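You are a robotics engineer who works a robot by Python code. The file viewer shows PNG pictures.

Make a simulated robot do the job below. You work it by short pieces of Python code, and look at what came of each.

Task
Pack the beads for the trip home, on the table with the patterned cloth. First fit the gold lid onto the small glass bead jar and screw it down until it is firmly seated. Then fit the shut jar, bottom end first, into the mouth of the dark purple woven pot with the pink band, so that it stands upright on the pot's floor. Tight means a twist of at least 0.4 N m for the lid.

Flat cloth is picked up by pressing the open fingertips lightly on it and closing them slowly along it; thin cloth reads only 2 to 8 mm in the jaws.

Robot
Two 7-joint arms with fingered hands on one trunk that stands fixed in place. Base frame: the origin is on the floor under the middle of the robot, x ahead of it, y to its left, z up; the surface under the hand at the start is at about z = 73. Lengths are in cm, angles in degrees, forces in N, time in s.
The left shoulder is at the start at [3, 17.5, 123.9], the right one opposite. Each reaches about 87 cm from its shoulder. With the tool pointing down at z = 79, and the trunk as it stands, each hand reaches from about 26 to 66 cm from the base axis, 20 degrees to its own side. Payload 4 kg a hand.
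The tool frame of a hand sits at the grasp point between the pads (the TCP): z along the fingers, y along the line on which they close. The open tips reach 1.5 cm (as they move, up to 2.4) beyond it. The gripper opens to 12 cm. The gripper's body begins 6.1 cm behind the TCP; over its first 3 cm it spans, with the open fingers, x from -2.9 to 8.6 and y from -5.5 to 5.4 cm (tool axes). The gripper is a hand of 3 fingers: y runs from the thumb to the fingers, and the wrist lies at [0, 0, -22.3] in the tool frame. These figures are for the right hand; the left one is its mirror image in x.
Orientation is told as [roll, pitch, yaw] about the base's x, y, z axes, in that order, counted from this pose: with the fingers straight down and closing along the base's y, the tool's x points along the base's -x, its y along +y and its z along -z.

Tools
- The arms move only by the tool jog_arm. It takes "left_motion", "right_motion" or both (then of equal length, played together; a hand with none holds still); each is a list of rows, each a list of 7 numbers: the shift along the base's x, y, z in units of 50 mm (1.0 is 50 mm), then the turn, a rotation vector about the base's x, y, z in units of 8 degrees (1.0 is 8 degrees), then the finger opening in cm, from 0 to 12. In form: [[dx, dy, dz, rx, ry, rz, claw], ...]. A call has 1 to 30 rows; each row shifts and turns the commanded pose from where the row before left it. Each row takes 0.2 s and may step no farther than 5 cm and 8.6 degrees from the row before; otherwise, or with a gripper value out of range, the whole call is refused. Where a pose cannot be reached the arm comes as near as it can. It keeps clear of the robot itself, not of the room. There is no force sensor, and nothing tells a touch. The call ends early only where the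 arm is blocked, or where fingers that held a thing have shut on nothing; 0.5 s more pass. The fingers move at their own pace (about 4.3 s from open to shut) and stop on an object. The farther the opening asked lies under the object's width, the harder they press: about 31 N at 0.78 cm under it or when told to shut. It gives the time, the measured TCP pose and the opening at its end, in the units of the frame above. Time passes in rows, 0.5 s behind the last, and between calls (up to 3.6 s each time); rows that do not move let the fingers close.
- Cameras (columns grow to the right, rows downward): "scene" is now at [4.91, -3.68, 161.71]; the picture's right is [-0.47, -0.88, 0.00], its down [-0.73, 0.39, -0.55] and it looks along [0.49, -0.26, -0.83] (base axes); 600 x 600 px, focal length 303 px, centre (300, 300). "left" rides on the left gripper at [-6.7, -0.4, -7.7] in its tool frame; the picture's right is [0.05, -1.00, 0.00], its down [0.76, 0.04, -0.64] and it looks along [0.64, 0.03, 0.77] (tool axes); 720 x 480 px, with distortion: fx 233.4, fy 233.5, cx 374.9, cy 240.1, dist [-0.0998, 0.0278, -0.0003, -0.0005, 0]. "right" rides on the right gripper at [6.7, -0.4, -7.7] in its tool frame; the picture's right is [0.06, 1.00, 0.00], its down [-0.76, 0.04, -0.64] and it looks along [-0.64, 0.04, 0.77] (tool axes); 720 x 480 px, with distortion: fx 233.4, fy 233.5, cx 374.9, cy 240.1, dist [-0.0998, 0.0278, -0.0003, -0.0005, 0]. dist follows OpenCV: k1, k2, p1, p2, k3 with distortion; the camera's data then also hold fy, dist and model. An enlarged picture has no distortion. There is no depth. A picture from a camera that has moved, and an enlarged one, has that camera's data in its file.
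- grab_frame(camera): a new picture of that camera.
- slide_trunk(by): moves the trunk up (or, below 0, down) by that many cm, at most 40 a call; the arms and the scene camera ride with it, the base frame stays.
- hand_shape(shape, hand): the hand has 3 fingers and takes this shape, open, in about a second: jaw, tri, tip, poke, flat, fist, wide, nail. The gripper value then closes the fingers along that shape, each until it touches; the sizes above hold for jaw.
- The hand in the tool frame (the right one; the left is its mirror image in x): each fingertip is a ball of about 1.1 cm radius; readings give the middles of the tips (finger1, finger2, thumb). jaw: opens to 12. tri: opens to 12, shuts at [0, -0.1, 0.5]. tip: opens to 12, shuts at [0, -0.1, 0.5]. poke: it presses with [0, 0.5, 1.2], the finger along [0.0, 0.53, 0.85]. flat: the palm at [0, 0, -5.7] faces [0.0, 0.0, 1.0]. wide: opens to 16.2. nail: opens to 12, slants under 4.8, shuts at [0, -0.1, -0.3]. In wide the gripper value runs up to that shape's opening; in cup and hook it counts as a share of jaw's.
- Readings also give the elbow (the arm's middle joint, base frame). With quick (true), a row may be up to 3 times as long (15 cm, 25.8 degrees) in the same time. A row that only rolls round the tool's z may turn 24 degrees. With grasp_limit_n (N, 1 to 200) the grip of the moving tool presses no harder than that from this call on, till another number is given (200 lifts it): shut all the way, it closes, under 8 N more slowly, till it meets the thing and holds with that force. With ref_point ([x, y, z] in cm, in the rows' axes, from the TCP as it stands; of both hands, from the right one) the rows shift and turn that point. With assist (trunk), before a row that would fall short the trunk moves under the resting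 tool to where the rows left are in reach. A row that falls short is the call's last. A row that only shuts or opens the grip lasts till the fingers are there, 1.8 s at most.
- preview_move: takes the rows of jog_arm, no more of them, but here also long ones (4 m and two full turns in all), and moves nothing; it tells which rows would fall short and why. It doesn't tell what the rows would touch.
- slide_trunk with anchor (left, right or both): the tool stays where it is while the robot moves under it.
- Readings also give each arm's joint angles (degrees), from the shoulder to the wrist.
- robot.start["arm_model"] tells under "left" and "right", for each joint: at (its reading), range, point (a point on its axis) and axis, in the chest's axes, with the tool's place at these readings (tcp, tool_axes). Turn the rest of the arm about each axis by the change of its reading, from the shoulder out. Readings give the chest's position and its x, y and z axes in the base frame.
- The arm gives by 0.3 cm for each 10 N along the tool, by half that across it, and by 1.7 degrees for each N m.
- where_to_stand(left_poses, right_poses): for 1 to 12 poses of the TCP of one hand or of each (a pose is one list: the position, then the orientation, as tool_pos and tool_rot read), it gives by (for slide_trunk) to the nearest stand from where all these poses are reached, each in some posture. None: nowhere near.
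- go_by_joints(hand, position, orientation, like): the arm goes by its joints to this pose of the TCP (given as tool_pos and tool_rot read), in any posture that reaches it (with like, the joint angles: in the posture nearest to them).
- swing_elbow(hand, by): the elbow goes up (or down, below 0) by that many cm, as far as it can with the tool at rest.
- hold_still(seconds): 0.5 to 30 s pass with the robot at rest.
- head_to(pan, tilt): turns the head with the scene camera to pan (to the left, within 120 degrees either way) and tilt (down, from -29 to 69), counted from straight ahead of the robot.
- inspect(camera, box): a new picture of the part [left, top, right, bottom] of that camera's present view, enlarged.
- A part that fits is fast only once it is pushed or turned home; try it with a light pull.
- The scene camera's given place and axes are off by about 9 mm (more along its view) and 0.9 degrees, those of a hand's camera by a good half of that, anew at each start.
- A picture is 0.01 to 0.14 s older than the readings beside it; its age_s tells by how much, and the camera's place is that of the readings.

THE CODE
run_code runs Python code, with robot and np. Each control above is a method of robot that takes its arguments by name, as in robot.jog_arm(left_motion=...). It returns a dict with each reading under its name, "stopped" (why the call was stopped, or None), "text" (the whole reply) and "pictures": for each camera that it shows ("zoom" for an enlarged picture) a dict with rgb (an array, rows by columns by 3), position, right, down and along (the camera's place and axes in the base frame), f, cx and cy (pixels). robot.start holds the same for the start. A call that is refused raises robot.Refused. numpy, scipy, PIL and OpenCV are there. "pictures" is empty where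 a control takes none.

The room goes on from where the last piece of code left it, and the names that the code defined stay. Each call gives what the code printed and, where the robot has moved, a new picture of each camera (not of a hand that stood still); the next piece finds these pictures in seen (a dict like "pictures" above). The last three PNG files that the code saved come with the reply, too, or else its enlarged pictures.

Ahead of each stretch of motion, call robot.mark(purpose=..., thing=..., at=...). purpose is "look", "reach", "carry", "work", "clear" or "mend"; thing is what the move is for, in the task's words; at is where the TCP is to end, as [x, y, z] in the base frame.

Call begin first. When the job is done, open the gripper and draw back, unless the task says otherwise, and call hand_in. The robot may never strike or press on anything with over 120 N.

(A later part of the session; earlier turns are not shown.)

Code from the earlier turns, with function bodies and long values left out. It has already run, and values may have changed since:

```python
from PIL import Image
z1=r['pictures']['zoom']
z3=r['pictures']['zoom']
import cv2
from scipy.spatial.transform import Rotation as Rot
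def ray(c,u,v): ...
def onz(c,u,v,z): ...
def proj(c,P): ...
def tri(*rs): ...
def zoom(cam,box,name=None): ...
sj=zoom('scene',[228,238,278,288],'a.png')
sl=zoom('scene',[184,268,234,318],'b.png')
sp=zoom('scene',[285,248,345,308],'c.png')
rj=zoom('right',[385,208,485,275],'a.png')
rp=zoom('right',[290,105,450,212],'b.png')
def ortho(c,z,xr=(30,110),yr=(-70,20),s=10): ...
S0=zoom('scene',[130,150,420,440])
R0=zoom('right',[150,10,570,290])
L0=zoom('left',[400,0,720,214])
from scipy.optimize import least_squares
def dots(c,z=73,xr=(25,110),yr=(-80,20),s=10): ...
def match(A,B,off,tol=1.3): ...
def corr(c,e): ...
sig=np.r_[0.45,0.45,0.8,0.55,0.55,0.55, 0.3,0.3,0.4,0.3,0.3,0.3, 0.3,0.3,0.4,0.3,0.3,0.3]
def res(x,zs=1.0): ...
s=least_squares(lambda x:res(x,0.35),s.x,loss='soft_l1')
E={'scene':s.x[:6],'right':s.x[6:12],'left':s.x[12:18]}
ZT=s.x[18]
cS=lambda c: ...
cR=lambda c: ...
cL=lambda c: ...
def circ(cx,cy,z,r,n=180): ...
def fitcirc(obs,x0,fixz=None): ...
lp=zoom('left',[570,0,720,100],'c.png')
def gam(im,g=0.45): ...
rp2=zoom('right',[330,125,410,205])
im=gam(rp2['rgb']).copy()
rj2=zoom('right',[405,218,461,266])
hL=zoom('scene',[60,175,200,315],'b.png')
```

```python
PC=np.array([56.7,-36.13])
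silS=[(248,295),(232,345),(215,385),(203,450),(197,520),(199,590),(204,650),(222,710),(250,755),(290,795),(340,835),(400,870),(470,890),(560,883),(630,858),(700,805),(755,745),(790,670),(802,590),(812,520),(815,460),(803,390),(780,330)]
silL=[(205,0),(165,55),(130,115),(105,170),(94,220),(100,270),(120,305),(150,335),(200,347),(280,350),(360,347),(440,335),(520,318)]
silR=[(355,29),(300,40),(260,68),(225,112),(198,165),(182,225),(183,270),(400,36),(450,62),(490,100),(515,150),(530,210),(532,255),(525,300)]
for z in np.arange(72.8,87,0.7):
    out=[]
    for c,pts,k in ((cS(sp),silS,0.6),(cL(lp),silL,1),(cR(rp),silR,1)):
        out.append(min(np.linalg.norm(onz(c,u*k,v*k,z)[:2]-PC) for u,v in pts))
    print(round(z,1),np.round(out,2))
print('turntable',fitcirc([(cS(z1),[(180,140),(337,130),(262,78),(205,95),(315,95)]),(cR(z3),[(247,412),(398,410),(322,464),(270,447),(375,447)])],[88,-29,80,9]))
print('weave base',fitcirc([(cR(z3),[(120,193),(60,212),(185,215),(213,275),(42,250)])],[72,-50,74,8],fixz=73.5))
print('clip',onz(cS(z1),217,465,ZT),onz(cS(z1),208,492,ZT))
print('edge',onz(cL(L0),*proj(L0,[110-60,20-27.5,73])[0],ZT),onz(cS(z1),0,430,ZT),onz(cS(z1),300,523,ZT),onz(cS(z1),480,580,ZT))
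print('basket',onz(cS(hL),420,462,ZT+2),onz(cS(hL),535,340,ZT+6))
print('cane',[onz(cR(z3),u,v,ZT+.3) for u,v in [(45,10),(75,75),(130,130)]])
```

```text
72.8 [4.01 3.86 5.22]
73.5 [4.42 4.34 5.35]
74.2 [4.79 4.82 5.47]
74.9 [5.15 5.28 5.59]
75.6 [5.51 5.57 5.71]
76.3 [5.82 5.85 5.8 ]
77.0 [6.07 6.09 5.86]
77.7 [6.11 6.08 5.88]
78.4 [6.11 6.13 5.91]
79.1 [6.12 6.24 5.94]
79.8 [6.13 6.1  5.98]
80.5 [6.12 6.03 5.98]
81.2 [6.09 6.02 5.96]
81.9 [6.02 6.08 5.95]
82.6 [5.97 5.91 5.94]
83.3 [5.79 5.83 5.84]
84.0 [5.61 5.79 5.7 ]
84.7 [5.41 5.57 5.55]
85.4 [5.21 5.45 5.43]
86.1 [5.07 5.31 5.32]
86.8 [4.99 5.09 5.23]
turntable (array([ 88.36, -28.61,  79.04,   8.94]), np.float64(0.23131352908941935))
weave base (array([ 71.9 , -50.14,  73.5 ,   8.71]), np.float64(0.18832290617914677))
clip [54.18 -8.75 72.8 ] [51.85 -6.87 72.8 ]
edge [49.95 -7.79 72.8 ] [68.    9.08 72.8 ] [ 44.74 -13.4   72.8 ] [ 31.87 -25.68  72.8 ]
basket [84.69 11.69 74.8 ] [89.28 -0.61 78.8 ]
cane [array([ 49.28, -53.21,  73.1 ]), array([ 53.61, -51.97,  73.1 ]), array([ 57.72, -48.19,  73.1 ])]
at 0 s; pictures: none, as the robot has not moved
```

```python
RD=np.diag([-1.,1,-1])
def rot(ax,deg):
    ax={'x':[1,0,0],'y':[0,1,0],'z':[0,0,1]}.get(ax,ax) if isinstance(ax,str) else ax
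    ax=np.array(ax,float); return Rot.from_rotvec(ax/np.linalg.norm(ax)*np.radians(deg)).as_matrix()
def R_of(rpy): return Rot.from_euler('xyz',rpy,degrees=True).as_matrix()@RD
def rpy_of(R): return Rot.from_matrix(R@RD.T).as_euler('xyz',degrees=True)
def rv(R): return np.degrees(Rot.from_matrix(R).as_rotvec())
last=robot.start
cmd={h:(np.array(last[h+'_tool_pos']),R_of(last[h+'_tool_rot']),12.0) for h in('left','right')}
def rows_of(h,poses):
    p,R,_=cmd[h]; rows=[]
    for q,Q,g in poses:
        d=np.array(q)-p; w=rv(Q@R.T)
        rows.append([*map(float,d/5),*map(float,w/8),float(g)]); p,R=np.array(q),Q
    return rows
def stats(rows):
    a=np.array(rows); return len(a),round(np.linalg.norm(a[:,:3],axis=1).max()*5,2),round(np.linalg.norm(a[:,3:6],axis=1).max()*8,2)
def show(r,hs=('left','right')):
    print('t',r['clock'],'stopped',r['stopped'],'chest',r['chest position'])
    for h in hs:
        print(h,r[h+'_tool_pos'],r[h+'_tool_rot'],'w',r[h+'_gripper_width'],'err',np.array(r[h+'_tool_pos'])-cmd[h][0],rv(R_of(r[h+'_tool_rot'])@cmd[h][1].T))
        print('   tips',r[h+'_fingertips'],'q',r[h+'_joint angles'],'elbow',r[h+'_elbow'])
def go(left=None,right=None,preview=False,**kw):
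    global last
    a={}
    if left: a['left_motion']=rows_of('left',left)
    if right: a['right_motion']=rows_of('right',right)
    print({k:stats(v) for k,v in a.items()})
    if preview:
        r=robot.preview_move(**a); print(r['text']); return r
    r=robot.jog_arm(**a,**kw); last=r
    if left: cmd['left']=(np.array(left[-1][0]),left[-1][1],left[-1][2])
    if right: cmd['right']=(np.array(right[-1][0]),right[-1][1],right[-1][2])
    show(r,[h for h,v in(('left',left),('right',right)) if v])
    if r['stopped']: print(r['text'])
    return r
def ease(n,ramp=3):
    v=np.minimum(1,np.minimum(np.arange(1,n+1),np.arange(n,0,-1))/(ramp)); return np.cumsum(v)/v.sum()
def seg(a,b,n,ramp=3):
    w=Rot.from_matrix(b[1]@a[1].T).as_rotvec()
    return [(a[0]+(np.array(b[0])-a[0])*t,Rot.from_rotvec(w*t).as_matrix()@a[1],b[2]) for t in ease(n,ramp)]
def Rside(yaw,p): return rot('z',yaw)@rot('y',-(90-p))@RD@rot('z',180)
JAR=np.array([76.95,-21.6]); LID=np.array([73.35,-2.85])
Rj=Rside(-3,7); print(Rj)
Rl=rot('z',-16)@rot('y',-30)@RD@rot('z',11.3); print(Rl)
for t in ([1.5,3.75,1.3],[-1.5,3.75,1.3],[0,-3.8,1.0]): print(Rl@t)
DZ=22
pj=np.r_[JAR,76.2]-Rj[:,2]*1.1; pl=np.r_[LID,74.0]-Rl@np.array([0.75,0,1.15])
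preR=pj-Rj[:,2]*10+[0,0,1+DZ]; preL=pl-Rl[:,2]*7+[0,0,DZ]
print(preR,preL)
n=27
pathR=[(cmd['right'][0]+(preR-cmd['right'][0])*t, rot('z',-3*t)@rot('y',-83*t)@RD@rot('z',180*t),9.5) for t in ease(n)]
pathL=seg(cmd['left'],(preL,Rl,7.5),n)
go(pathL,pathR,preview=True)
print(robot.where_to_stand(left_poses=[[*map(float,pl),*map(float,rpy_of(Rl))],[52,-16.5,82,0,0,-16]],right_poses=[[*map(float,pj),*map(float,rpy_of(Rj))],[51,-17,76.3,*map(float,rpy_of(Rside(25,7)))]])['text'])
```

```text
[[ 0.12 -0.05  0.99]
 [-0.01 -1.   -0.05]
 [ 0.99  0.   -0.12]]
[[-0.76  0.43  0.48]
 [ 0.42  0.9  -0.14]
 [-0.49  0.1  -0.87]]
[ 1.11  3.81 -1.49]
[ 3.39  2.55 -0.02]
[-1.17 -3.54 -1.24]
[ 65.95 -21.02 100.55] [ 70.    -2.04 103.43]
{'left_motion': (27, np.float64(1.1), np.float64(1.61)), 'right_motion': (27, np.float64(0.9), np.float64(8.04))}
every row is in reach
left fingertips at the last pose, as now bent (base frame): [[74.3, 3.6, 104.4], [72.0, 4.8, 103.0], [66.8, -8.6, 102.5]]
right fingertips at the last pose, as now bent (base frame): [[66.3, -28.1, 102.1], [66.0, -28.1, 99.1], [66.7, -13.9, 100.6]]
by: None
at 0 s; pictures: scene
```

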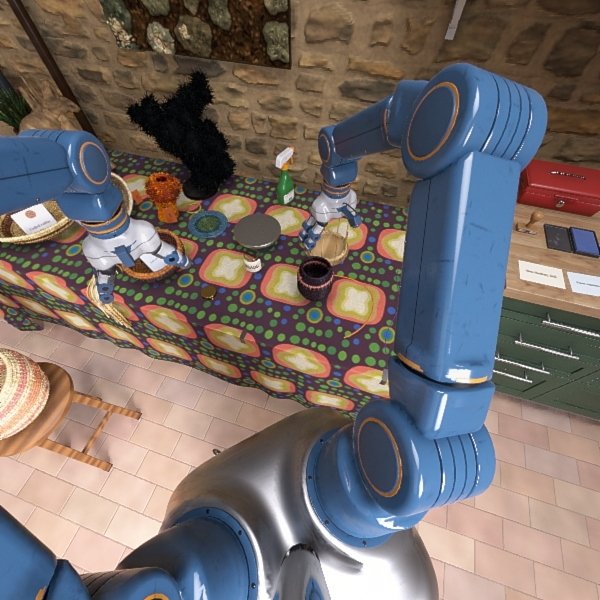

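```python
def P6(p,R): return [*map(float,p),*map(float,rpy_of(R))]
def wts(l=None,r=None):
    a={}
    if l: a['left_poses']=l
    if r: a['right_poses']=r
    return robot.where_to_stand(**a)['text']
for tilt in (28,30,32,35,38,42):
    R_=rot('z',-16)@rot('y',-tilt)@RD@rot('z',10); p_=np.r_[LID,74.0]-R_@np.array([0.75,0,1.15])
    print('lid',tilt,wts(l=[P6(p_,R_)]),np.linalg.norm((p_-22.3*R_[:,2])[:2]-[2.92,17.63]))
for w in ([52,-16.5],[51,-15],[50,-14],[54,-17]):
    print('W left',w,wts(l=[[*w,82,0,0,-16]]),np.linalg.norm(np.array(w)-[2.92,17.63]))
print('jar',wts(r=[P6(pj,Rj)]))
print('W right',wts(r=[P6([51,-17,76.3],Rside(25,7))]))
```

```text
lid 28 by: None 62.991050245185505
lid 30 by: None 62.26267470187934
lid 32 by: None 61.54780501597753
lid 35 by: -30.0 60.50272441192781
lid 38 by: -30.0 59.49285197653358
lid 42 by: -30.0 58.205892909485534
W left [52, -16.5] by: -20.0 59.78045918190993
W left [51, -15] by: -20.0 58.106826621318774
W left [50, -14] by: -20.0 56.71845643174715
W left [54, -17] by: None 61.71226215267108
jar by: -30.0
W right by: -10.0
at 0 s; pictures: scene
```

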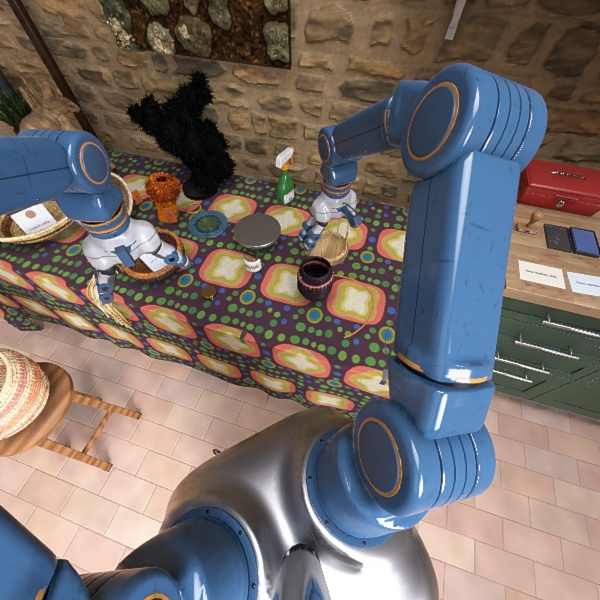

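```python
AM=robot.start['arm_model']
def fk(h,q,chest=None):
    m=AM[h]; R=np.eye(3); t=np.zeros(3); pts=[]
    for i in range(7):
        p=np.array(m['point'][i]); pts.append(R@p+t)
        Ri=rot(m['axis'][i],q[i]-m['at'][i]); t=t+R@(p-Ri@p); R=R@Ri
    c=np.array(last['chest position'] if chest is None else chest)
    return R@np.array(m['tcp'])+t+c, R@np.array(m['tool_axes']).T, np.array(pts)+c
W=np.array([51.5,-16.0])
for DZ,tilt in ((22,30),(24,33)):
    up=np.array([0,0,DZ])
    Rl=rot('z',-16)@rot('y',-tilt)@RD@rot('z',8); pl=np.r_[LID,74.0]-Rl@np.array([0.75,0,1.15])
    preR=pj-Rj[:,2]*10+[0,0,1+DZ]; preL=pl-Rl[:,2]*7+up
    pathR=[(cmd['right'][0]+(preR-cmd['right'][0])*t, rot('z',-3*t)@rot('y',-83*t)@RD@rot('z',180*t),9.5) for t in np.linspace(0,1,13)[1:]]
    Rw=Rside(25,7); pw=np.r_[W,76.2]-Rw[:,2]*1.1
    pathR+=[(pj+up,Rj,9.5),(pj+up+[0,0,3],Rj,9.5),(pw+up+[0,0,3],Rw,9.5),(pw+up,Rw,9.5)]
    pathL=seg(cmd['left'],(preL,Rl,7.5),12)+[(pl+up,Rl,7.5)]+[(pl+up+[-5,0,10],Rl,7.5)]*3
    pl2=np.r_[W,81.3]-Rl@np.array([0.75,0,1.15])
    pathL+=[(pl2+up+[0,0,3],Rl,5.5),(pl2+up,Rl,5.5)]+[(np.r_[W,82.2]+up,rot('z',-24-a)@RD,5.5) for a in(0,60,120,180,240,280)]
    pathR+=[pathR[-1]]*(len(pathL)-len(pathR))
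    go(pathL,pathR,preview=True)
```

```text
{'left_motion': (24, np.float64(21.38), np.float64(60.0)), 'right_motion': (24, np.float64(25.85), np.float64(28.0))}
every row is in reach
left fingertips at the last pose, as now bent (base frame): [[46.4, -10.9, 103.7], [44.7, -13.4, 103.7], [57.4, -20.1, 103.9]]
right fingertips at the last pose, as now bent (base frame): [[54.1, -22.6, 99.8], [53.8, -22.7, 96.8], [47.8, -9.9, 98.3]]
{'left_motion': (24, np.float64(21.38), np.float64(60.0)), 'right_motion': (24, np.float64(25.85), np.float64(28.0))}
every row is in reach
left fingertips at the last pose, as now bent (base frame): [[46.3, -10.9, 105.7], [44.7, -13.3, 105.7], [57.4, -20.1, 105.9]]
right fingertips at the last pose, as now bent (base frame): [[54.1, -22.6, 101.8], [53.8, -22.7, 98.9], [47.8, -9.9, 100.4]]
at 0 s; pictures: scene
```

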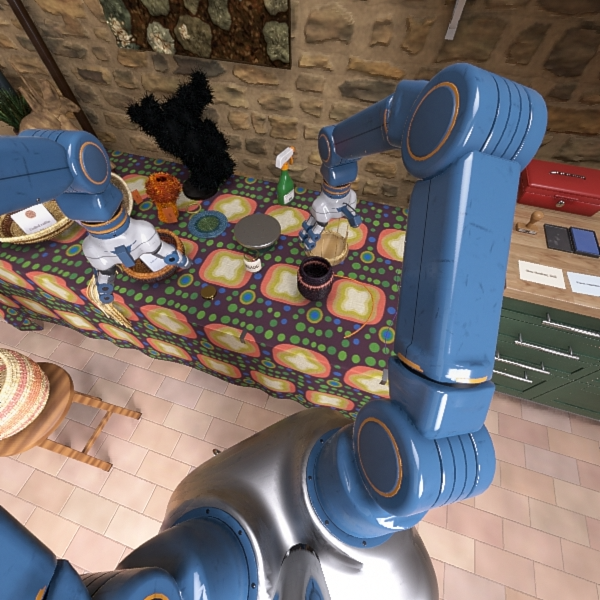

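```python
DZ,tilt=24,32; up=np.array([0,0,DZ])
Rl=rot('z',-16)@rot('y',-tilt)@RD@rot('z',8); pl=np.r_[LID,74.0]-Rl@np.array([0.75,0,1.15])
preR=pj-Rj[:,2]*9+[0,0,1.5+DZ]; preL=pl-Rl[:,2]*6+up
n=27
pathR=[(cmd['right'][0]+(preR-cmd['right'][0])*t, rot('z',-3*t)@rot('y',-83*t)@RD@rot('z',180*t),9.0) for t in ease(n)]
pathL=seg(cmd['left'],(preL,Rl,7.2),n)
robot.mark(purpose='reach',thing='small glass bead jar and gold lid',at=[*map(float,pj)])
r=go(pathL,pathR)
print(r['pictures'].keys())
```

```text
{'left_motion': (27, np.float64(1.08), np.float64(1.59)), 'right_motion': (27, np.float64(0.9), np.float64(8.04))}
t 6.0 stopped None chest [-0.02, 0.12, 123.96]
left [70.49, -1.94, 104.46] [5.0, -31.8, -25.5] w 7.19 err [0.21 0.14 0.  ] [-0.04 -0.14 -0.07]
   tips [[-1.5, 4.63, 0.56], [1.49, 4.56, 0.48], [0.09, -4.79, 0.45]] q [-15.5, 65.8, -0.9, 63.3, -35.8, 27.3, 104.4] elbow [33.92, 13.1, 136.19]
right [66.98, -20.97, 102.83] [-0.9, 82.9, 176.2] w 8.94 err [ 0.04  0.11 -0.1 ] [0.12 0.09 0.09]
   tips [[1.45, 5.42, 0.54], [-1.5, 5.45, 0.47], [0.06, -5.68, 0.26]] q [36.3, 68.8, 31.5, 102.2, -14.9, -64.1, 44.9] elbow [29.98, -36.96, 126.48]
dict_keys([])
at 6 s; pictures: scene, right, left
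```

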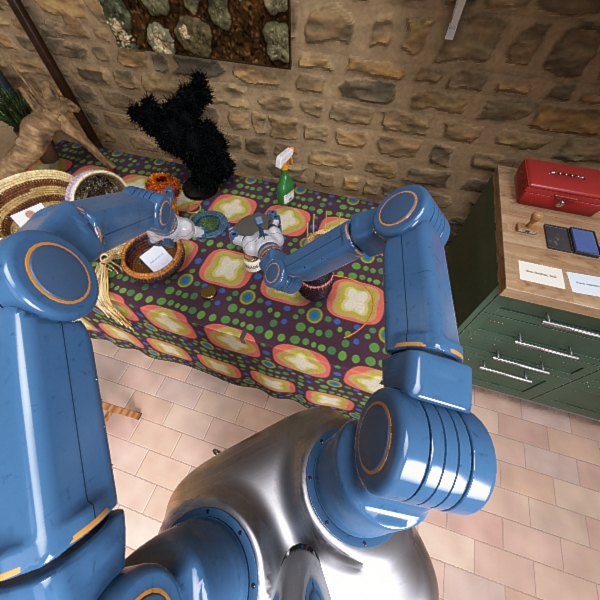

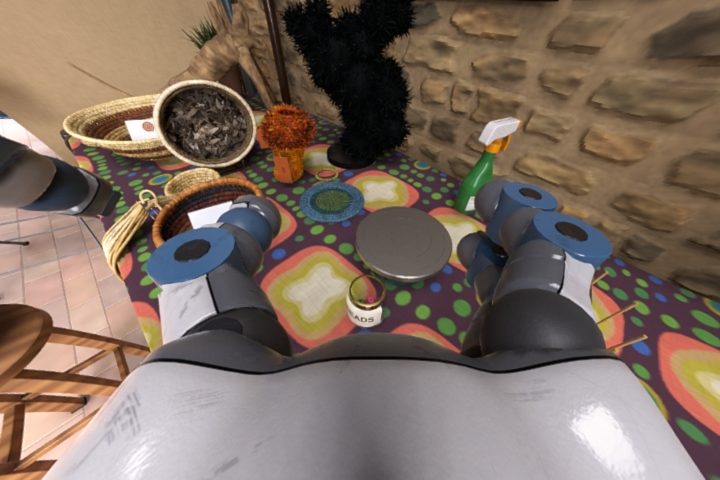

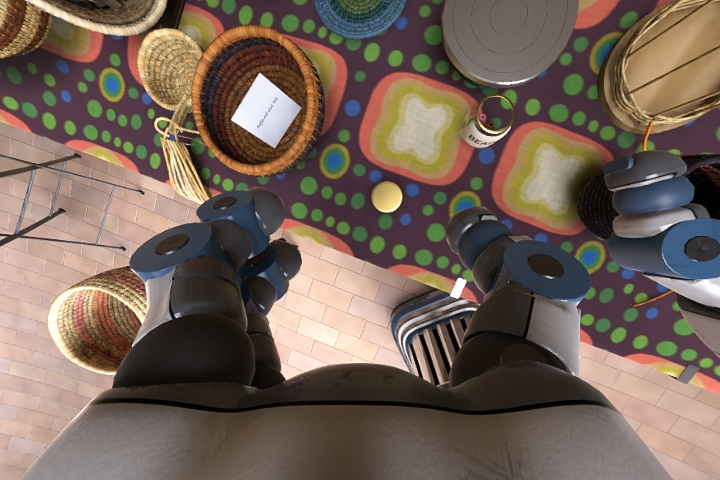

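```python
views=[]
def addview(name,c,key):
    d=dots(corr(c,E[name]),ZT,xr=(25,110),yr=(-80,25))
    d=[a for a in d if a[1][0]-1.04*a[1][1]>60.5]
    views.append(dict(name=name,c={k:v for k,v in c.items() if k!='rgb'},d=d,key=key)); return len(d)
print(addview('scene',S0,0),addview('right',R0,0),addview('left',L0,0))
L1=zoom('left',[290,0,720,300]); R1=zoom('right',[230,160,520,353]); S1=zoom('scene',[130,150,420,440])
print(addview('left',L1,1),addview('right',R1,1),addview('scene',S1,1))
def BA(zprior=0.35):
    global E,ZT,EK,LM
    pts=[];ids=[]
    for v in views:
        c=corr(v['c'],E[v['name']]); idv=[]
        for a in v['d']:
            p=onz(c,*a[2],ZT)[:2]; d=[np.linalg.norm(p-q) for q in pts]
            if d and min(d)<0.8: idv.append(int(np.argmin(d)))
            else: pts.append(p); idv.append(len(pts)-1)
        ids.append(np.array(idv,int))
    allid=np.concatenate(ids); cnt=np.bincount(allid)
    names=['scene','right','left']; keys=sorted({(v['name'],v['key']) for v in views})
    nrm=[]
    for v in views:
        c=v['c']; M=np.stack([c['right'],c['down'],c['along']],1)
        nrm.append(np.array([np.linalg.solve(M,ray(c,*a[2])[1]) for a in v['d']]).reshape(-1,3))
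    def f(x,ret=False):
        z=x[18]; P=[]
        for v,N in zip(views,nrm):
            i=names.index(v['name']); k=keys.index((v['name'],v['key']))
            c=corr(v['c'],x[6*i:6*i+6]+x[19+6*k:25+6*k]); D=N@np.stack([c['right'],c['down'],c['along']])
            P.append((c['position']+D*((z-c['position'][2])/D[:,2])[:,None])[:,:2])
        P=np.concatenate(P); m=np.stack([np.bincount(allid,P[:,j])/cnt for j in(0,1)],1)
        if ret: return m[cnt>1]
        return np.r_[((P-m[allid])[cnt[allid]>1]).ravel()/0.03,x[:18]/sig,(z-73)/zprior,(x[19:].reshape(-1,6)/[.08,.08,.08,.08,.08,.08]).ravel()]
    x0=np.r_[E['scene'],E['right'],E['left'],ZT,np.zeros(6*len(keys))]
    s=least_squares(f,x0,loss='soft_l1',f_scale=2.0); x=s.x
    sd=np.sqrt(np.diag(np.linalg.inv(s.jac.T@s.jac)))
    E={n:x[6*i:6*i+6] for i,n in enumerate(names)}; ZT=x[18]; EK={k:E[k[0]]+x[19+6*i:25+6*i] for i,k in enumerate(keys)}; LM=f(x,True)
    for i,n in enumerate(names): print(n,E[n],'+-',sd[6*i:6*i+6])
    print('ZT',round(ZT,2),'+-',round(sd[18],2),'rms',round(np.std(s.fun[:-len(x)])*0.03,3),'max per-view',np.abs(x[19:]).max().round(2))
BA()
lj=zoom('left',[450,85,530,160],'a.png'); ll=zoom('left',[350,170,425,222],'b.png'); rj3=zoom('right',[325,268,410,335],'c.png')
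```

```text
109 73 42
47 13 95
scene [-0.41  0.18 -0.33 -0.45 -0.42 -0.54] +- [0.19 0.13 0.36 0.07 0.1  0.12]
right [ 0.08  0.54 -0.65 -0.12 -0.06  0.28] +- [0.11 0.09 0.19 0.08 0.1  0.13]
left [ 0.06  0.05 -0.21 -0.06  0.28 -0.27] +- [0.15 0.15 0.12 0.07 0.09 0.13]
ZT 72.89 +- 0.21 rms 0.011 max per-view 0.09
at 6 s; pictures: a.png, b.png, c.png
```

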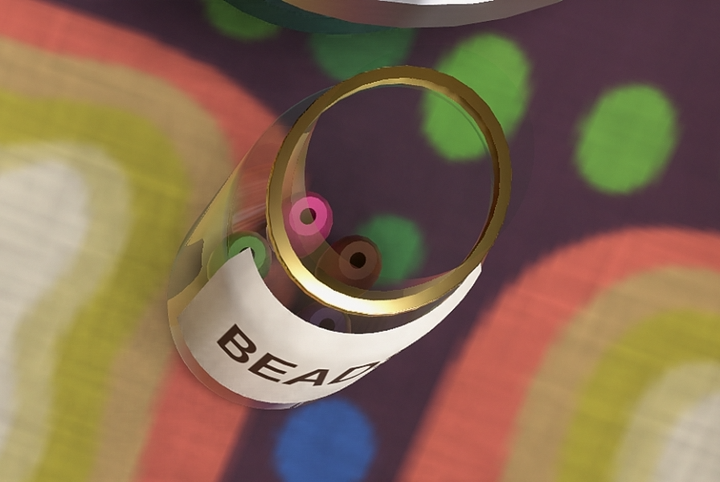

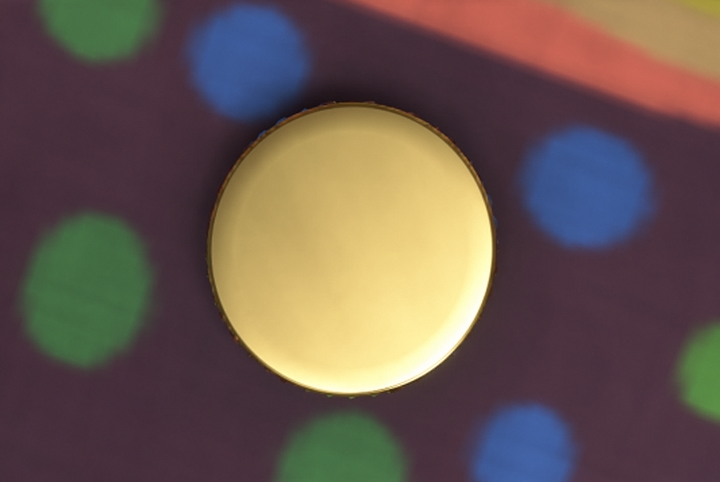

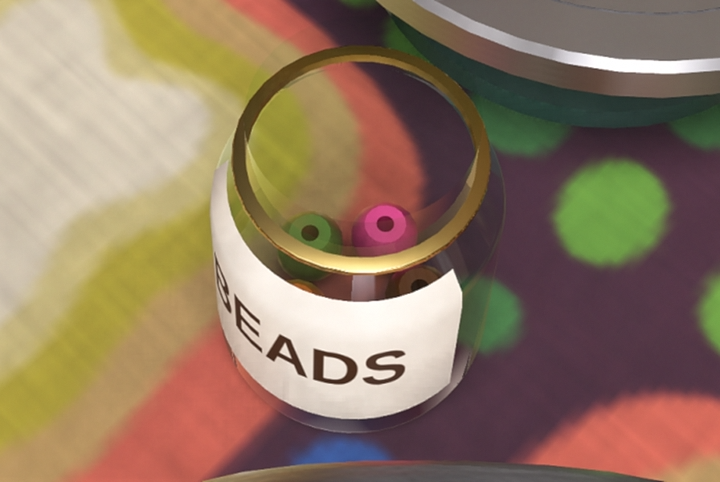

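```python
cK=lambda c,n,k:corr(c,EK[(n,k)])
print('jar ring',fitcirc([(cK(sj,'scene',0),[(190,205),(374,192),(290,129),(220,152),(350,146)]),(cK(rj,'right',0),[(256,327),(438,305),(335,383),(280,367),(410,355)]),(cK(rj3,'right',1),[(231,160),(492,160),(362,45),(360,275)]),(cK(lj,'left',1),[(266,205),(512,170),(410,65),(370,316)])],[76,-22,80,2.8]))
print('lid',fitcirc([(cK(sl,'scene',0),[(197,298),(385,268),(305,206),(275,359),(230,234),(350,330),(215,337),(365,225)]),(cK(ll,'left',1),[(208,255),(495,240),(352,102),(350,396)])],[74,-4,74,2.8]))
r=robot.slide_trunk(by=-24); last=r
for h in cmd: cmd[h]=(cmd[h][0]-[0,0,24],cmd[h][1],cmd[h][2])
show(r)
```

```text
jar ring (array([ 77.25, -21.44,  80.14,   2.74]), np.float64(0.051465088887402935))
lid (array([73.5 , -2.68, 74.39,  2.7 ]), np.float64(0.028165456365221764))
t 9.3 stopped None chest [-0.0, -0.05, 99.95]
left [70.33, -2.13, 80.61] [5.0, -31.9, -25.5] w 7.19 err [ 0.05 -0.05  0.15] [-0.08 -0.23 -0.07]
   tips [[-1.5, 4.63, 0.56], [1.49, 4.56, 0.48], [0.09, -4.79, 0.45]] q [-14.9, 65.6, 0.5, 63.3, -37.8, 27.9, 105.5] elbow [33.73, 13.02, 112.81]
right [67.06, -20.93, 78.96] [-0.3, 82.8, 177.1] w 8.94 err [0.12 0.15 0.03] [0.05 0.2  0.4 ]
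   tips [[1.45, 5.42, 0.54], [-1.5, 5.45, 0.47], [0.06, -5.68, 0.26]] q [36.3, 68.6, 31.6, 102.3, -14.8, -64.0, 44.7] elbow [29.97, -37.25, 102.79]
at 9 s; pictures: scene, right, left
```

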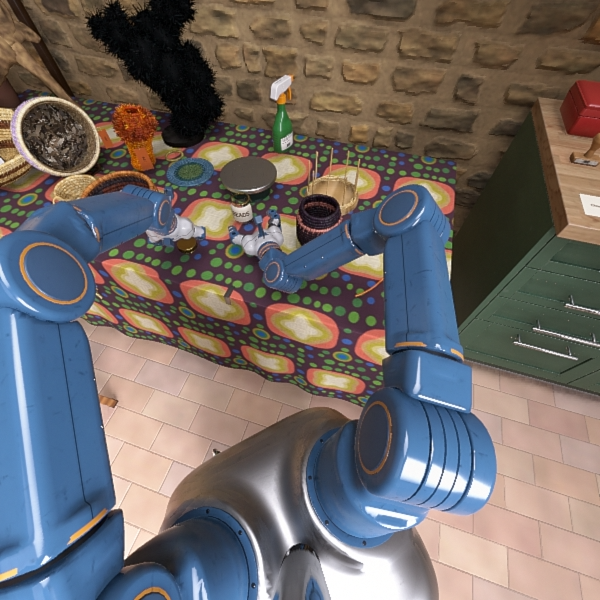

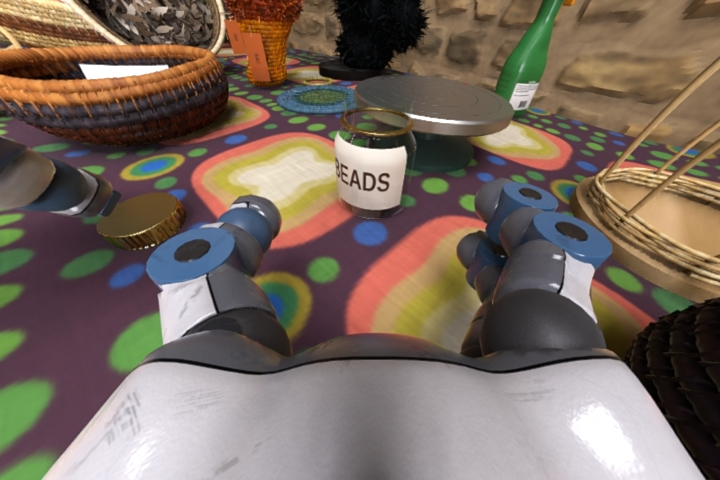

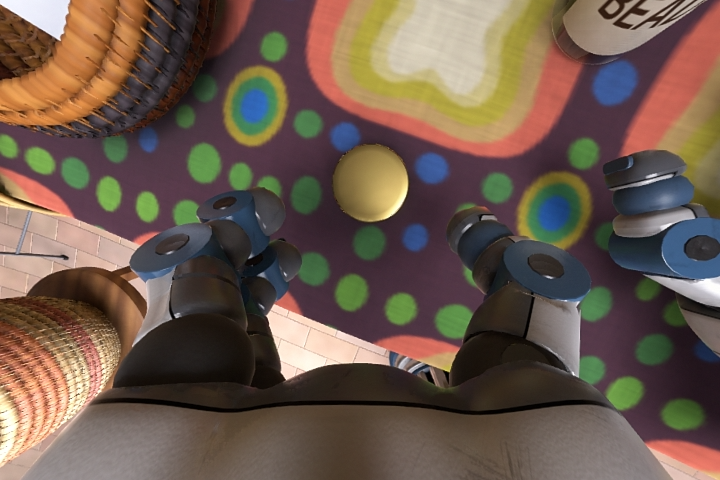

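```python
L2=zoom('left',[180,0,660,340]); R2=zoom('right',[100,100,600,340]); S2=zoom('scene',[140,110,380,350])
print(addview('left',L2,2),addview('right',R2,2),addview('scene',S2,2))
BA()
rj4=zoom('right',[290,70,460,230],'a.png'); ll4=zoom('left',[215,120,525,327]); rl4=zoom('right',[50,160,210,267],'c.png')
def tipsW(h,r=None):
    r=r or last; return np.array(r[h+'_tool_pos'])+np.array(r[h+'_fingertips'])@R_of(r[h+'_tool_rot']).T
def ball(c,p,rad=1.1):
    d=p-c['position']; D=np.linalg.norm(d); d/=D; a=np.cross(d,[0.3,0.2,1]); a/=np.linalg.norm(a); b=np.cross(d,a); t=np.linspace(0,2*np.pi,60)[:,None]
    return p-d*rad*rad/D+rad*np.sqrt(1-(rad/D)**2)*(a*np.cos(t)+b*np.sin(t))
def overlay(c,curves,name,k=2,g=0.8):
    im=cv2.resize(gam(c['rgb'],g),None,fx=k,fy=k,interpolation=cv2.INTER_CUBIC)
    for P in curves:
        cv2.polylines(im,[np.round(proj(c,P)*k*16).astype(np.int32)],False,(0,255,255),1,cv2.LINE_AA,4)
    Image.fromarray(im).save(name)
c=cK(ll4,'left',2); overlay(c,[ball(c,p) for p in tipsW('left')]+[circ(73.5,-2.68,74.39,2.7)],'b.png')
```

```text
20 23 68
scene [-0.17  0.04 -0.14 -0.45 -0.53 -0.71] +- [0.11 0.09 0.22 0.05 0.06 0.08]
right [-0.03  0.64 -0.57 -0.12  0.12  0.14] +- [0.06 0.05 0.16 0.05 0.05 0.08]
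left [ 0.21  0.17 -0.21 -0.1   0.34 -0.47] +- [0.09 0.13 0.11 0.07 0.06 0.08]
ZT 73.04 +- 0.13 rms 0.015 max per-view 0.1
at 9 s; pictures: a.png, c.png, b.png
```

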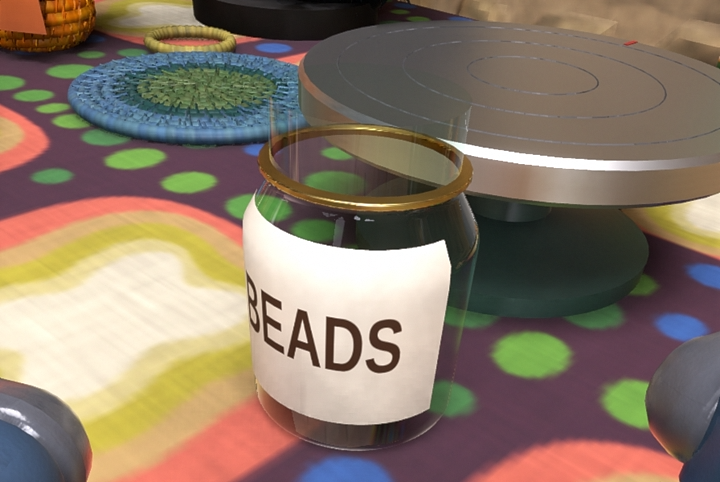

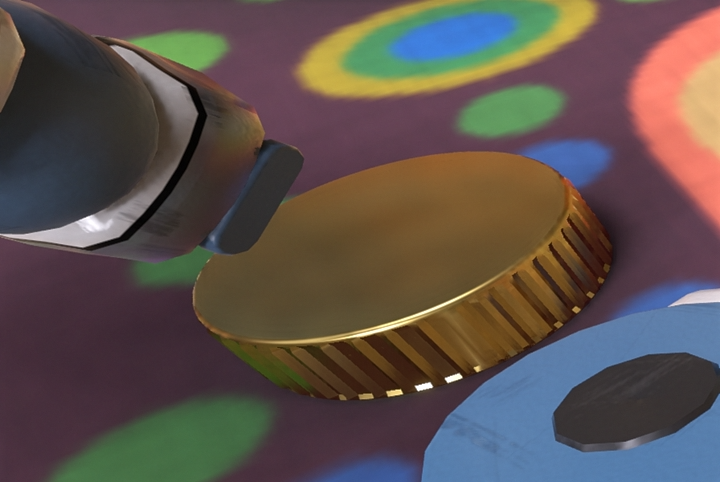

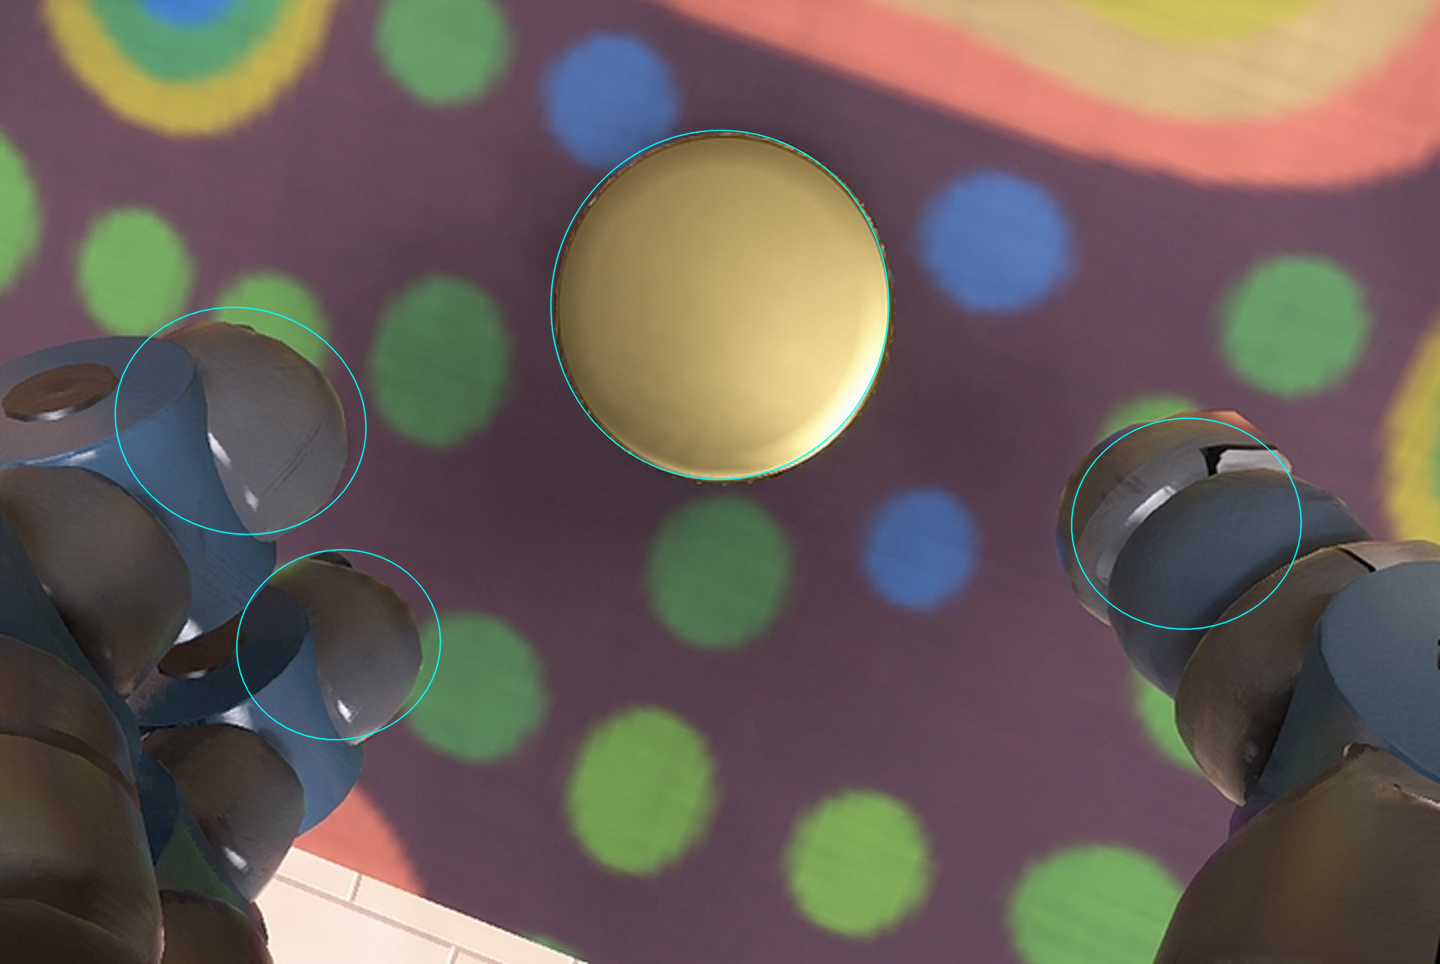

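```python
lid,e=fitcirc([(cK(rl4,'right',2),[(193,295),(480,151),(380,166),(545,163),(400,327),(300,344),(480,293),(225,335)]),(cK(ll4,'left',2),[(278.5,156),(445,153),(360,66),(361,240)])],[74,-4,74,2.8]);print('lid top',lid,e)
print('lid bottom',fitcirc([(cK(rl4,'right',2),[(340,400),(420,391),(460,379),(560,328),(604,285),(613,255),(290,392)])],[74,-4,74,2.8],fixz=ZT))
ring,e=fitcirc([(cK(rj4,'right',2),[(259,160),(473,175),(365,125),(365,211)]),(cK(rj3,'right',1),[(231,160),(492,160),(362,45),(360,275)]),(cK(lj,'left',1),[(266,205),(512,170),(410,65),(370,316)])],[76,-22,80,2.8]);print('ring',ring,e)
c=cK(rj4,'right',2)
overlay(c,[circ(*ring),circ(*ring[:2],81.5,2.4),circ(*ring[:2],79.0,3.1),circ(*ring[:2],ZT+0.4,3.1)],'a.png',g=1)
# thumb nail as seen by the right camera
c=cK(rl4,'right',2); overlay(c,[ball(c,tipsW('left')[2],1.2),circ(*lid),circ(*lid[:2],ZT,2.75)],'b.png')
for roll in (4,6,8):
    R_=rot('z',-16)@rot('y',-32)@RD@rot('z',roll)
    print(roll,[ (R_@t)[2].round(2) for t in ([1.5,3.6,0.5],[-1.5,3.6,0.5],[0.05,-3.85,0.4])])
```

```text
lid top [73.43 -2.73 74.45  2.7 ] 0.034683956735420865
lid bottom (array([73.45, -2.68, 73.04,  2.74]), np.float64(0.011936906457623327))
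ring [ 77.19 -21.48  80.25   2.75] 0.05323938030704744
4 [np.float64(-1.08), np.float64(0.5), np.float64(-0.51)]
6 [np.float64(-1.02), np.float64(0.57), np.float64(-0.58)]
8 [np.float64(-0.95), np.float64(0.63), np.float64(-0.65)]
at 9 s; pictures: a.png, b.png
```

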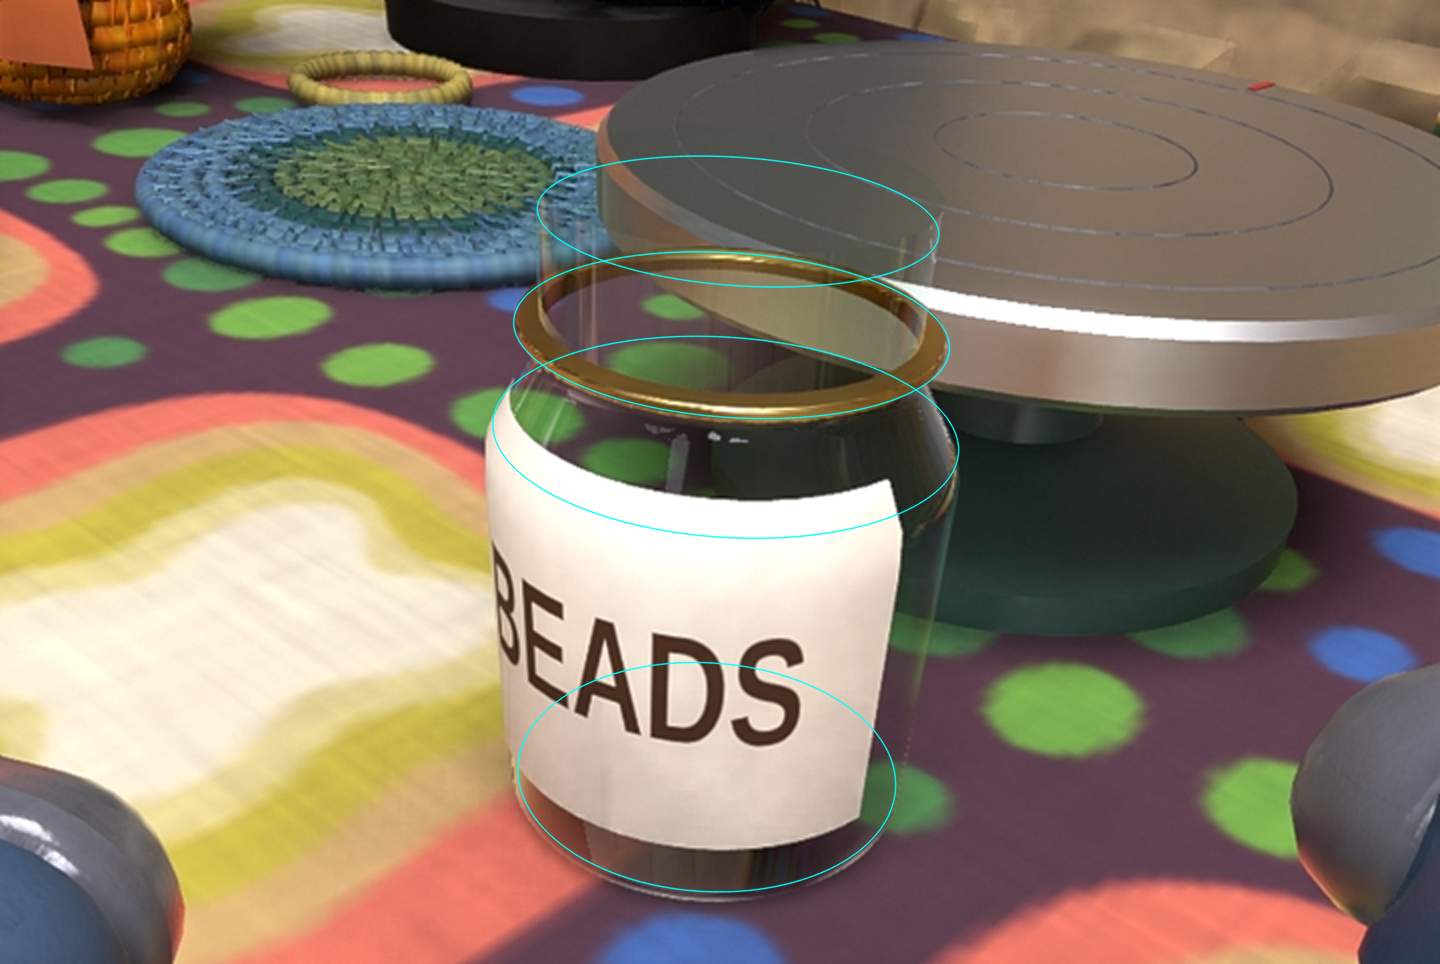

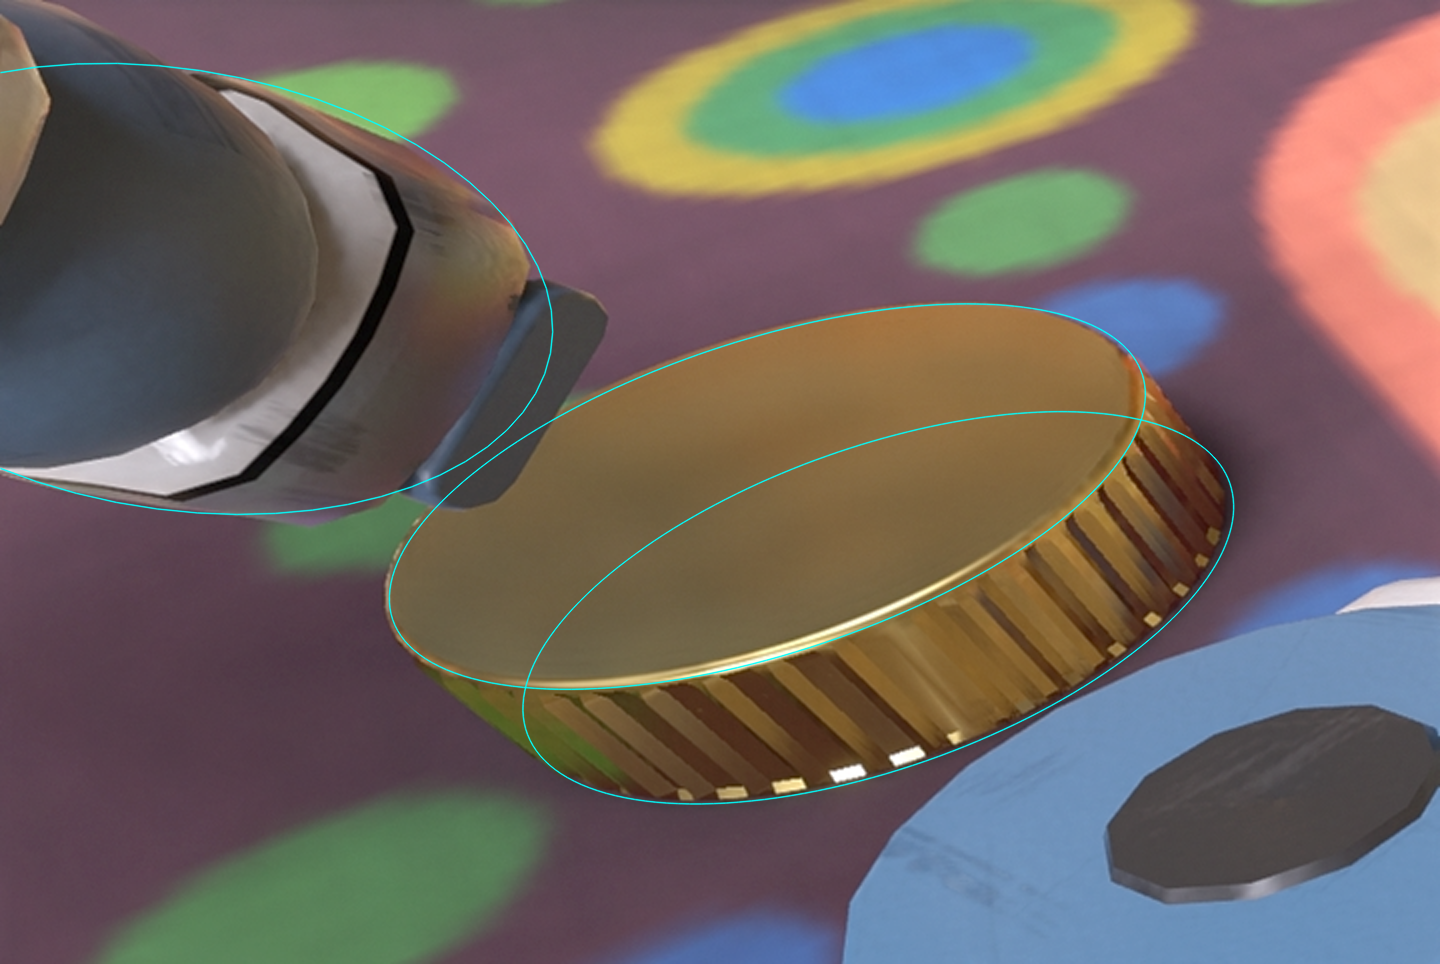

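```python
LID=np.array([73.44,-2.70]); JAR=np.array([77.19,-21.48])
Rl=rot('z',-16)@rot('y',-32)@RD@rot('z',9)
gl=np.array([0.79,0,0.45]); pl=np.r_[LID,ZT+1.26]-Rl@gl
pj=np.r_[JAR,76.35]-Rj[:,2]*0.25
eL=np.array(last['left_tool_pos'])-cmd['left'][0]; eR=np.array(last['right_tool_pos'])-cmd['right'][0]
print(pl,pj)
robot.mark(purpose='reach',thing='small glass bead jar and gold lid',at=[*map(float,pj)])
r=go(seg(cmd['left'],(pl-0.5*eL,Rl,6.6),8),seg(cmd['right'],(pj-0.5*eR,Rj,7.8),8))
print(tipsW('left'),tipsW('right'))
```

```text
[73.81 -2.94 75.1 ] [ 76.94 -21.47  76.38]
{'left_motion': (8, np.float64(1.09), np.float64(0.17)), 'right_motion': (8, np.float64(1.71), np.float64(0.0))}
t 11.2 stopped None chest [-0.04, -0.05, 99.98]
left [73.81, -2.98, 75.2] [5.5, -31.7, -26.6] w 6.56 err [ 0.02 -0.07  0.18] [-0.13 -0.09 -0.06]
   tips [[-1.51, 4.39, 0.51], [1.49, 4.29, 0.5], [-0.05, -4.54, 0.37]] q [-11.8, 79.8, 4.1, 43.3, -36.0, 32.8, 97.5] elbow [35.75, 11.36, 104.63]
right [76.97, -21.4, 76.22] [-0.3, 82.8, 177.0] w 7.84 err [ 0.09  0.14 -0.15] [0.05 0.2  0.3 ]
   tips [[1.43, 4.99, 0.45], [-1.56, 4.86, 0.48], [0.06, -5.1, 0.41]] q [28.9, 79.9, 31.2, 71.9, -16.7, -47.2, 48.4] elbow [33.15, -31.91, 97.57]
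[[76.98  0.38 75.92]
 [74.65  1.43 74.34]
 [72.22 -7.2  74.54]] [[ 77.36 -26.41  77.58]
 [ 77.02 -26.27  74.61]
 [ 77.62 -16.33  76.23]]
at 11 s; pictures: scene, right, left
```

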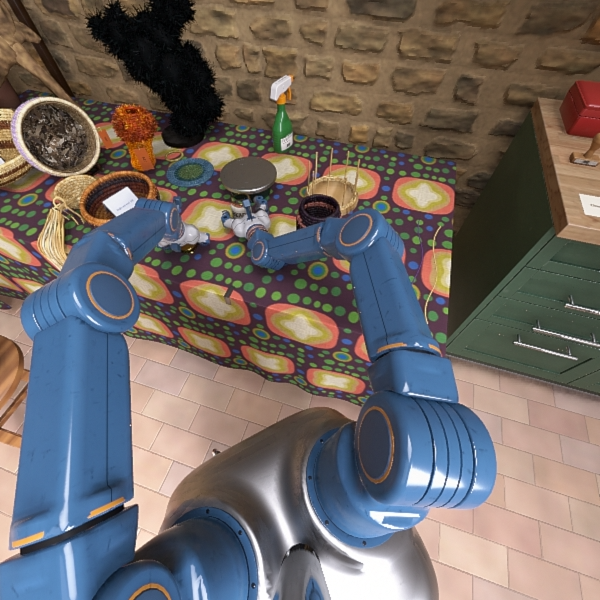

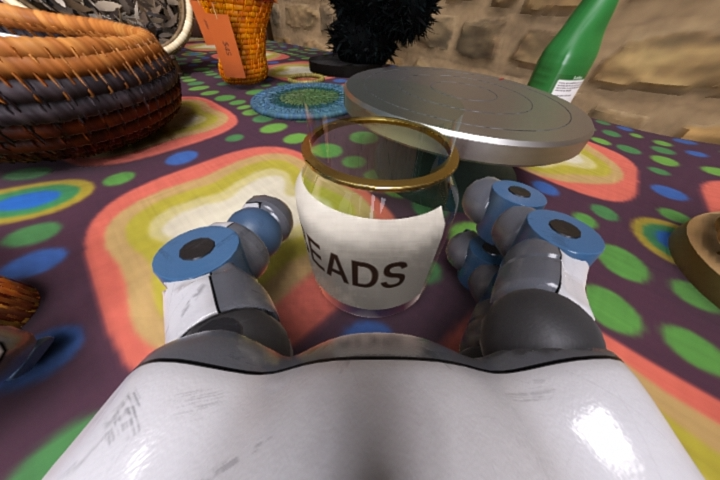

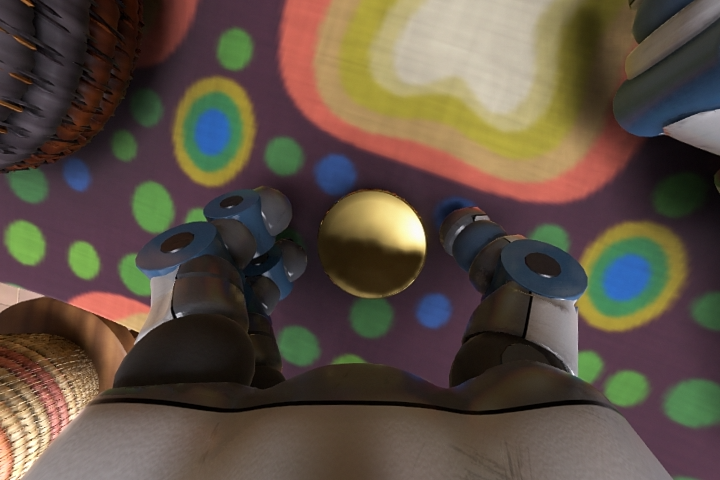

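```python
L3=zoom('left',[0,0,720,360]); R3=zoom('right',[0,120,720,380])
print(addview('left',L3,3),addview('right',R3,3)); BA()
a=zoom('right',[0,270,120,400]); c=cK(a,'right',3); overlay(c,[ball(c,tipsW('left')[2],1.2),circ(*lid),circ(*lid[:2],ZT,2.75)],'a.png',g=0.55)
a=zoom('left',[230,150,520,343]); c=cK(a,'left',3); T=tipsW('left'); overlay(c,[ball(c,p,rr) for p,rr in zip(T,(1,1,1.2))]+[circ(*lid),T[1:]],'b.png',g=0.6)
```

```text
17 21
scene [-0.17  0.03 -0.1  -0.45 -0.53 -0.71] +- [0.1  0.08 0.2  0.05 0.06 0.07]
right [-0.05  0.65 -0.51 -0.12  0.13  0.14] +- [0.05 0.05 0.15 0.04 0.05 0.07]
left [ 0.21  0.1  -0.22 -0.09  0.33 -0.48] +- [0.08 0.12 0.1  0.06 0.05 0.08]
ZT 73.0 +- 0.12 rms 0.018 max per-view 0.12
at 11 s; pictures: a.png, b.png
```

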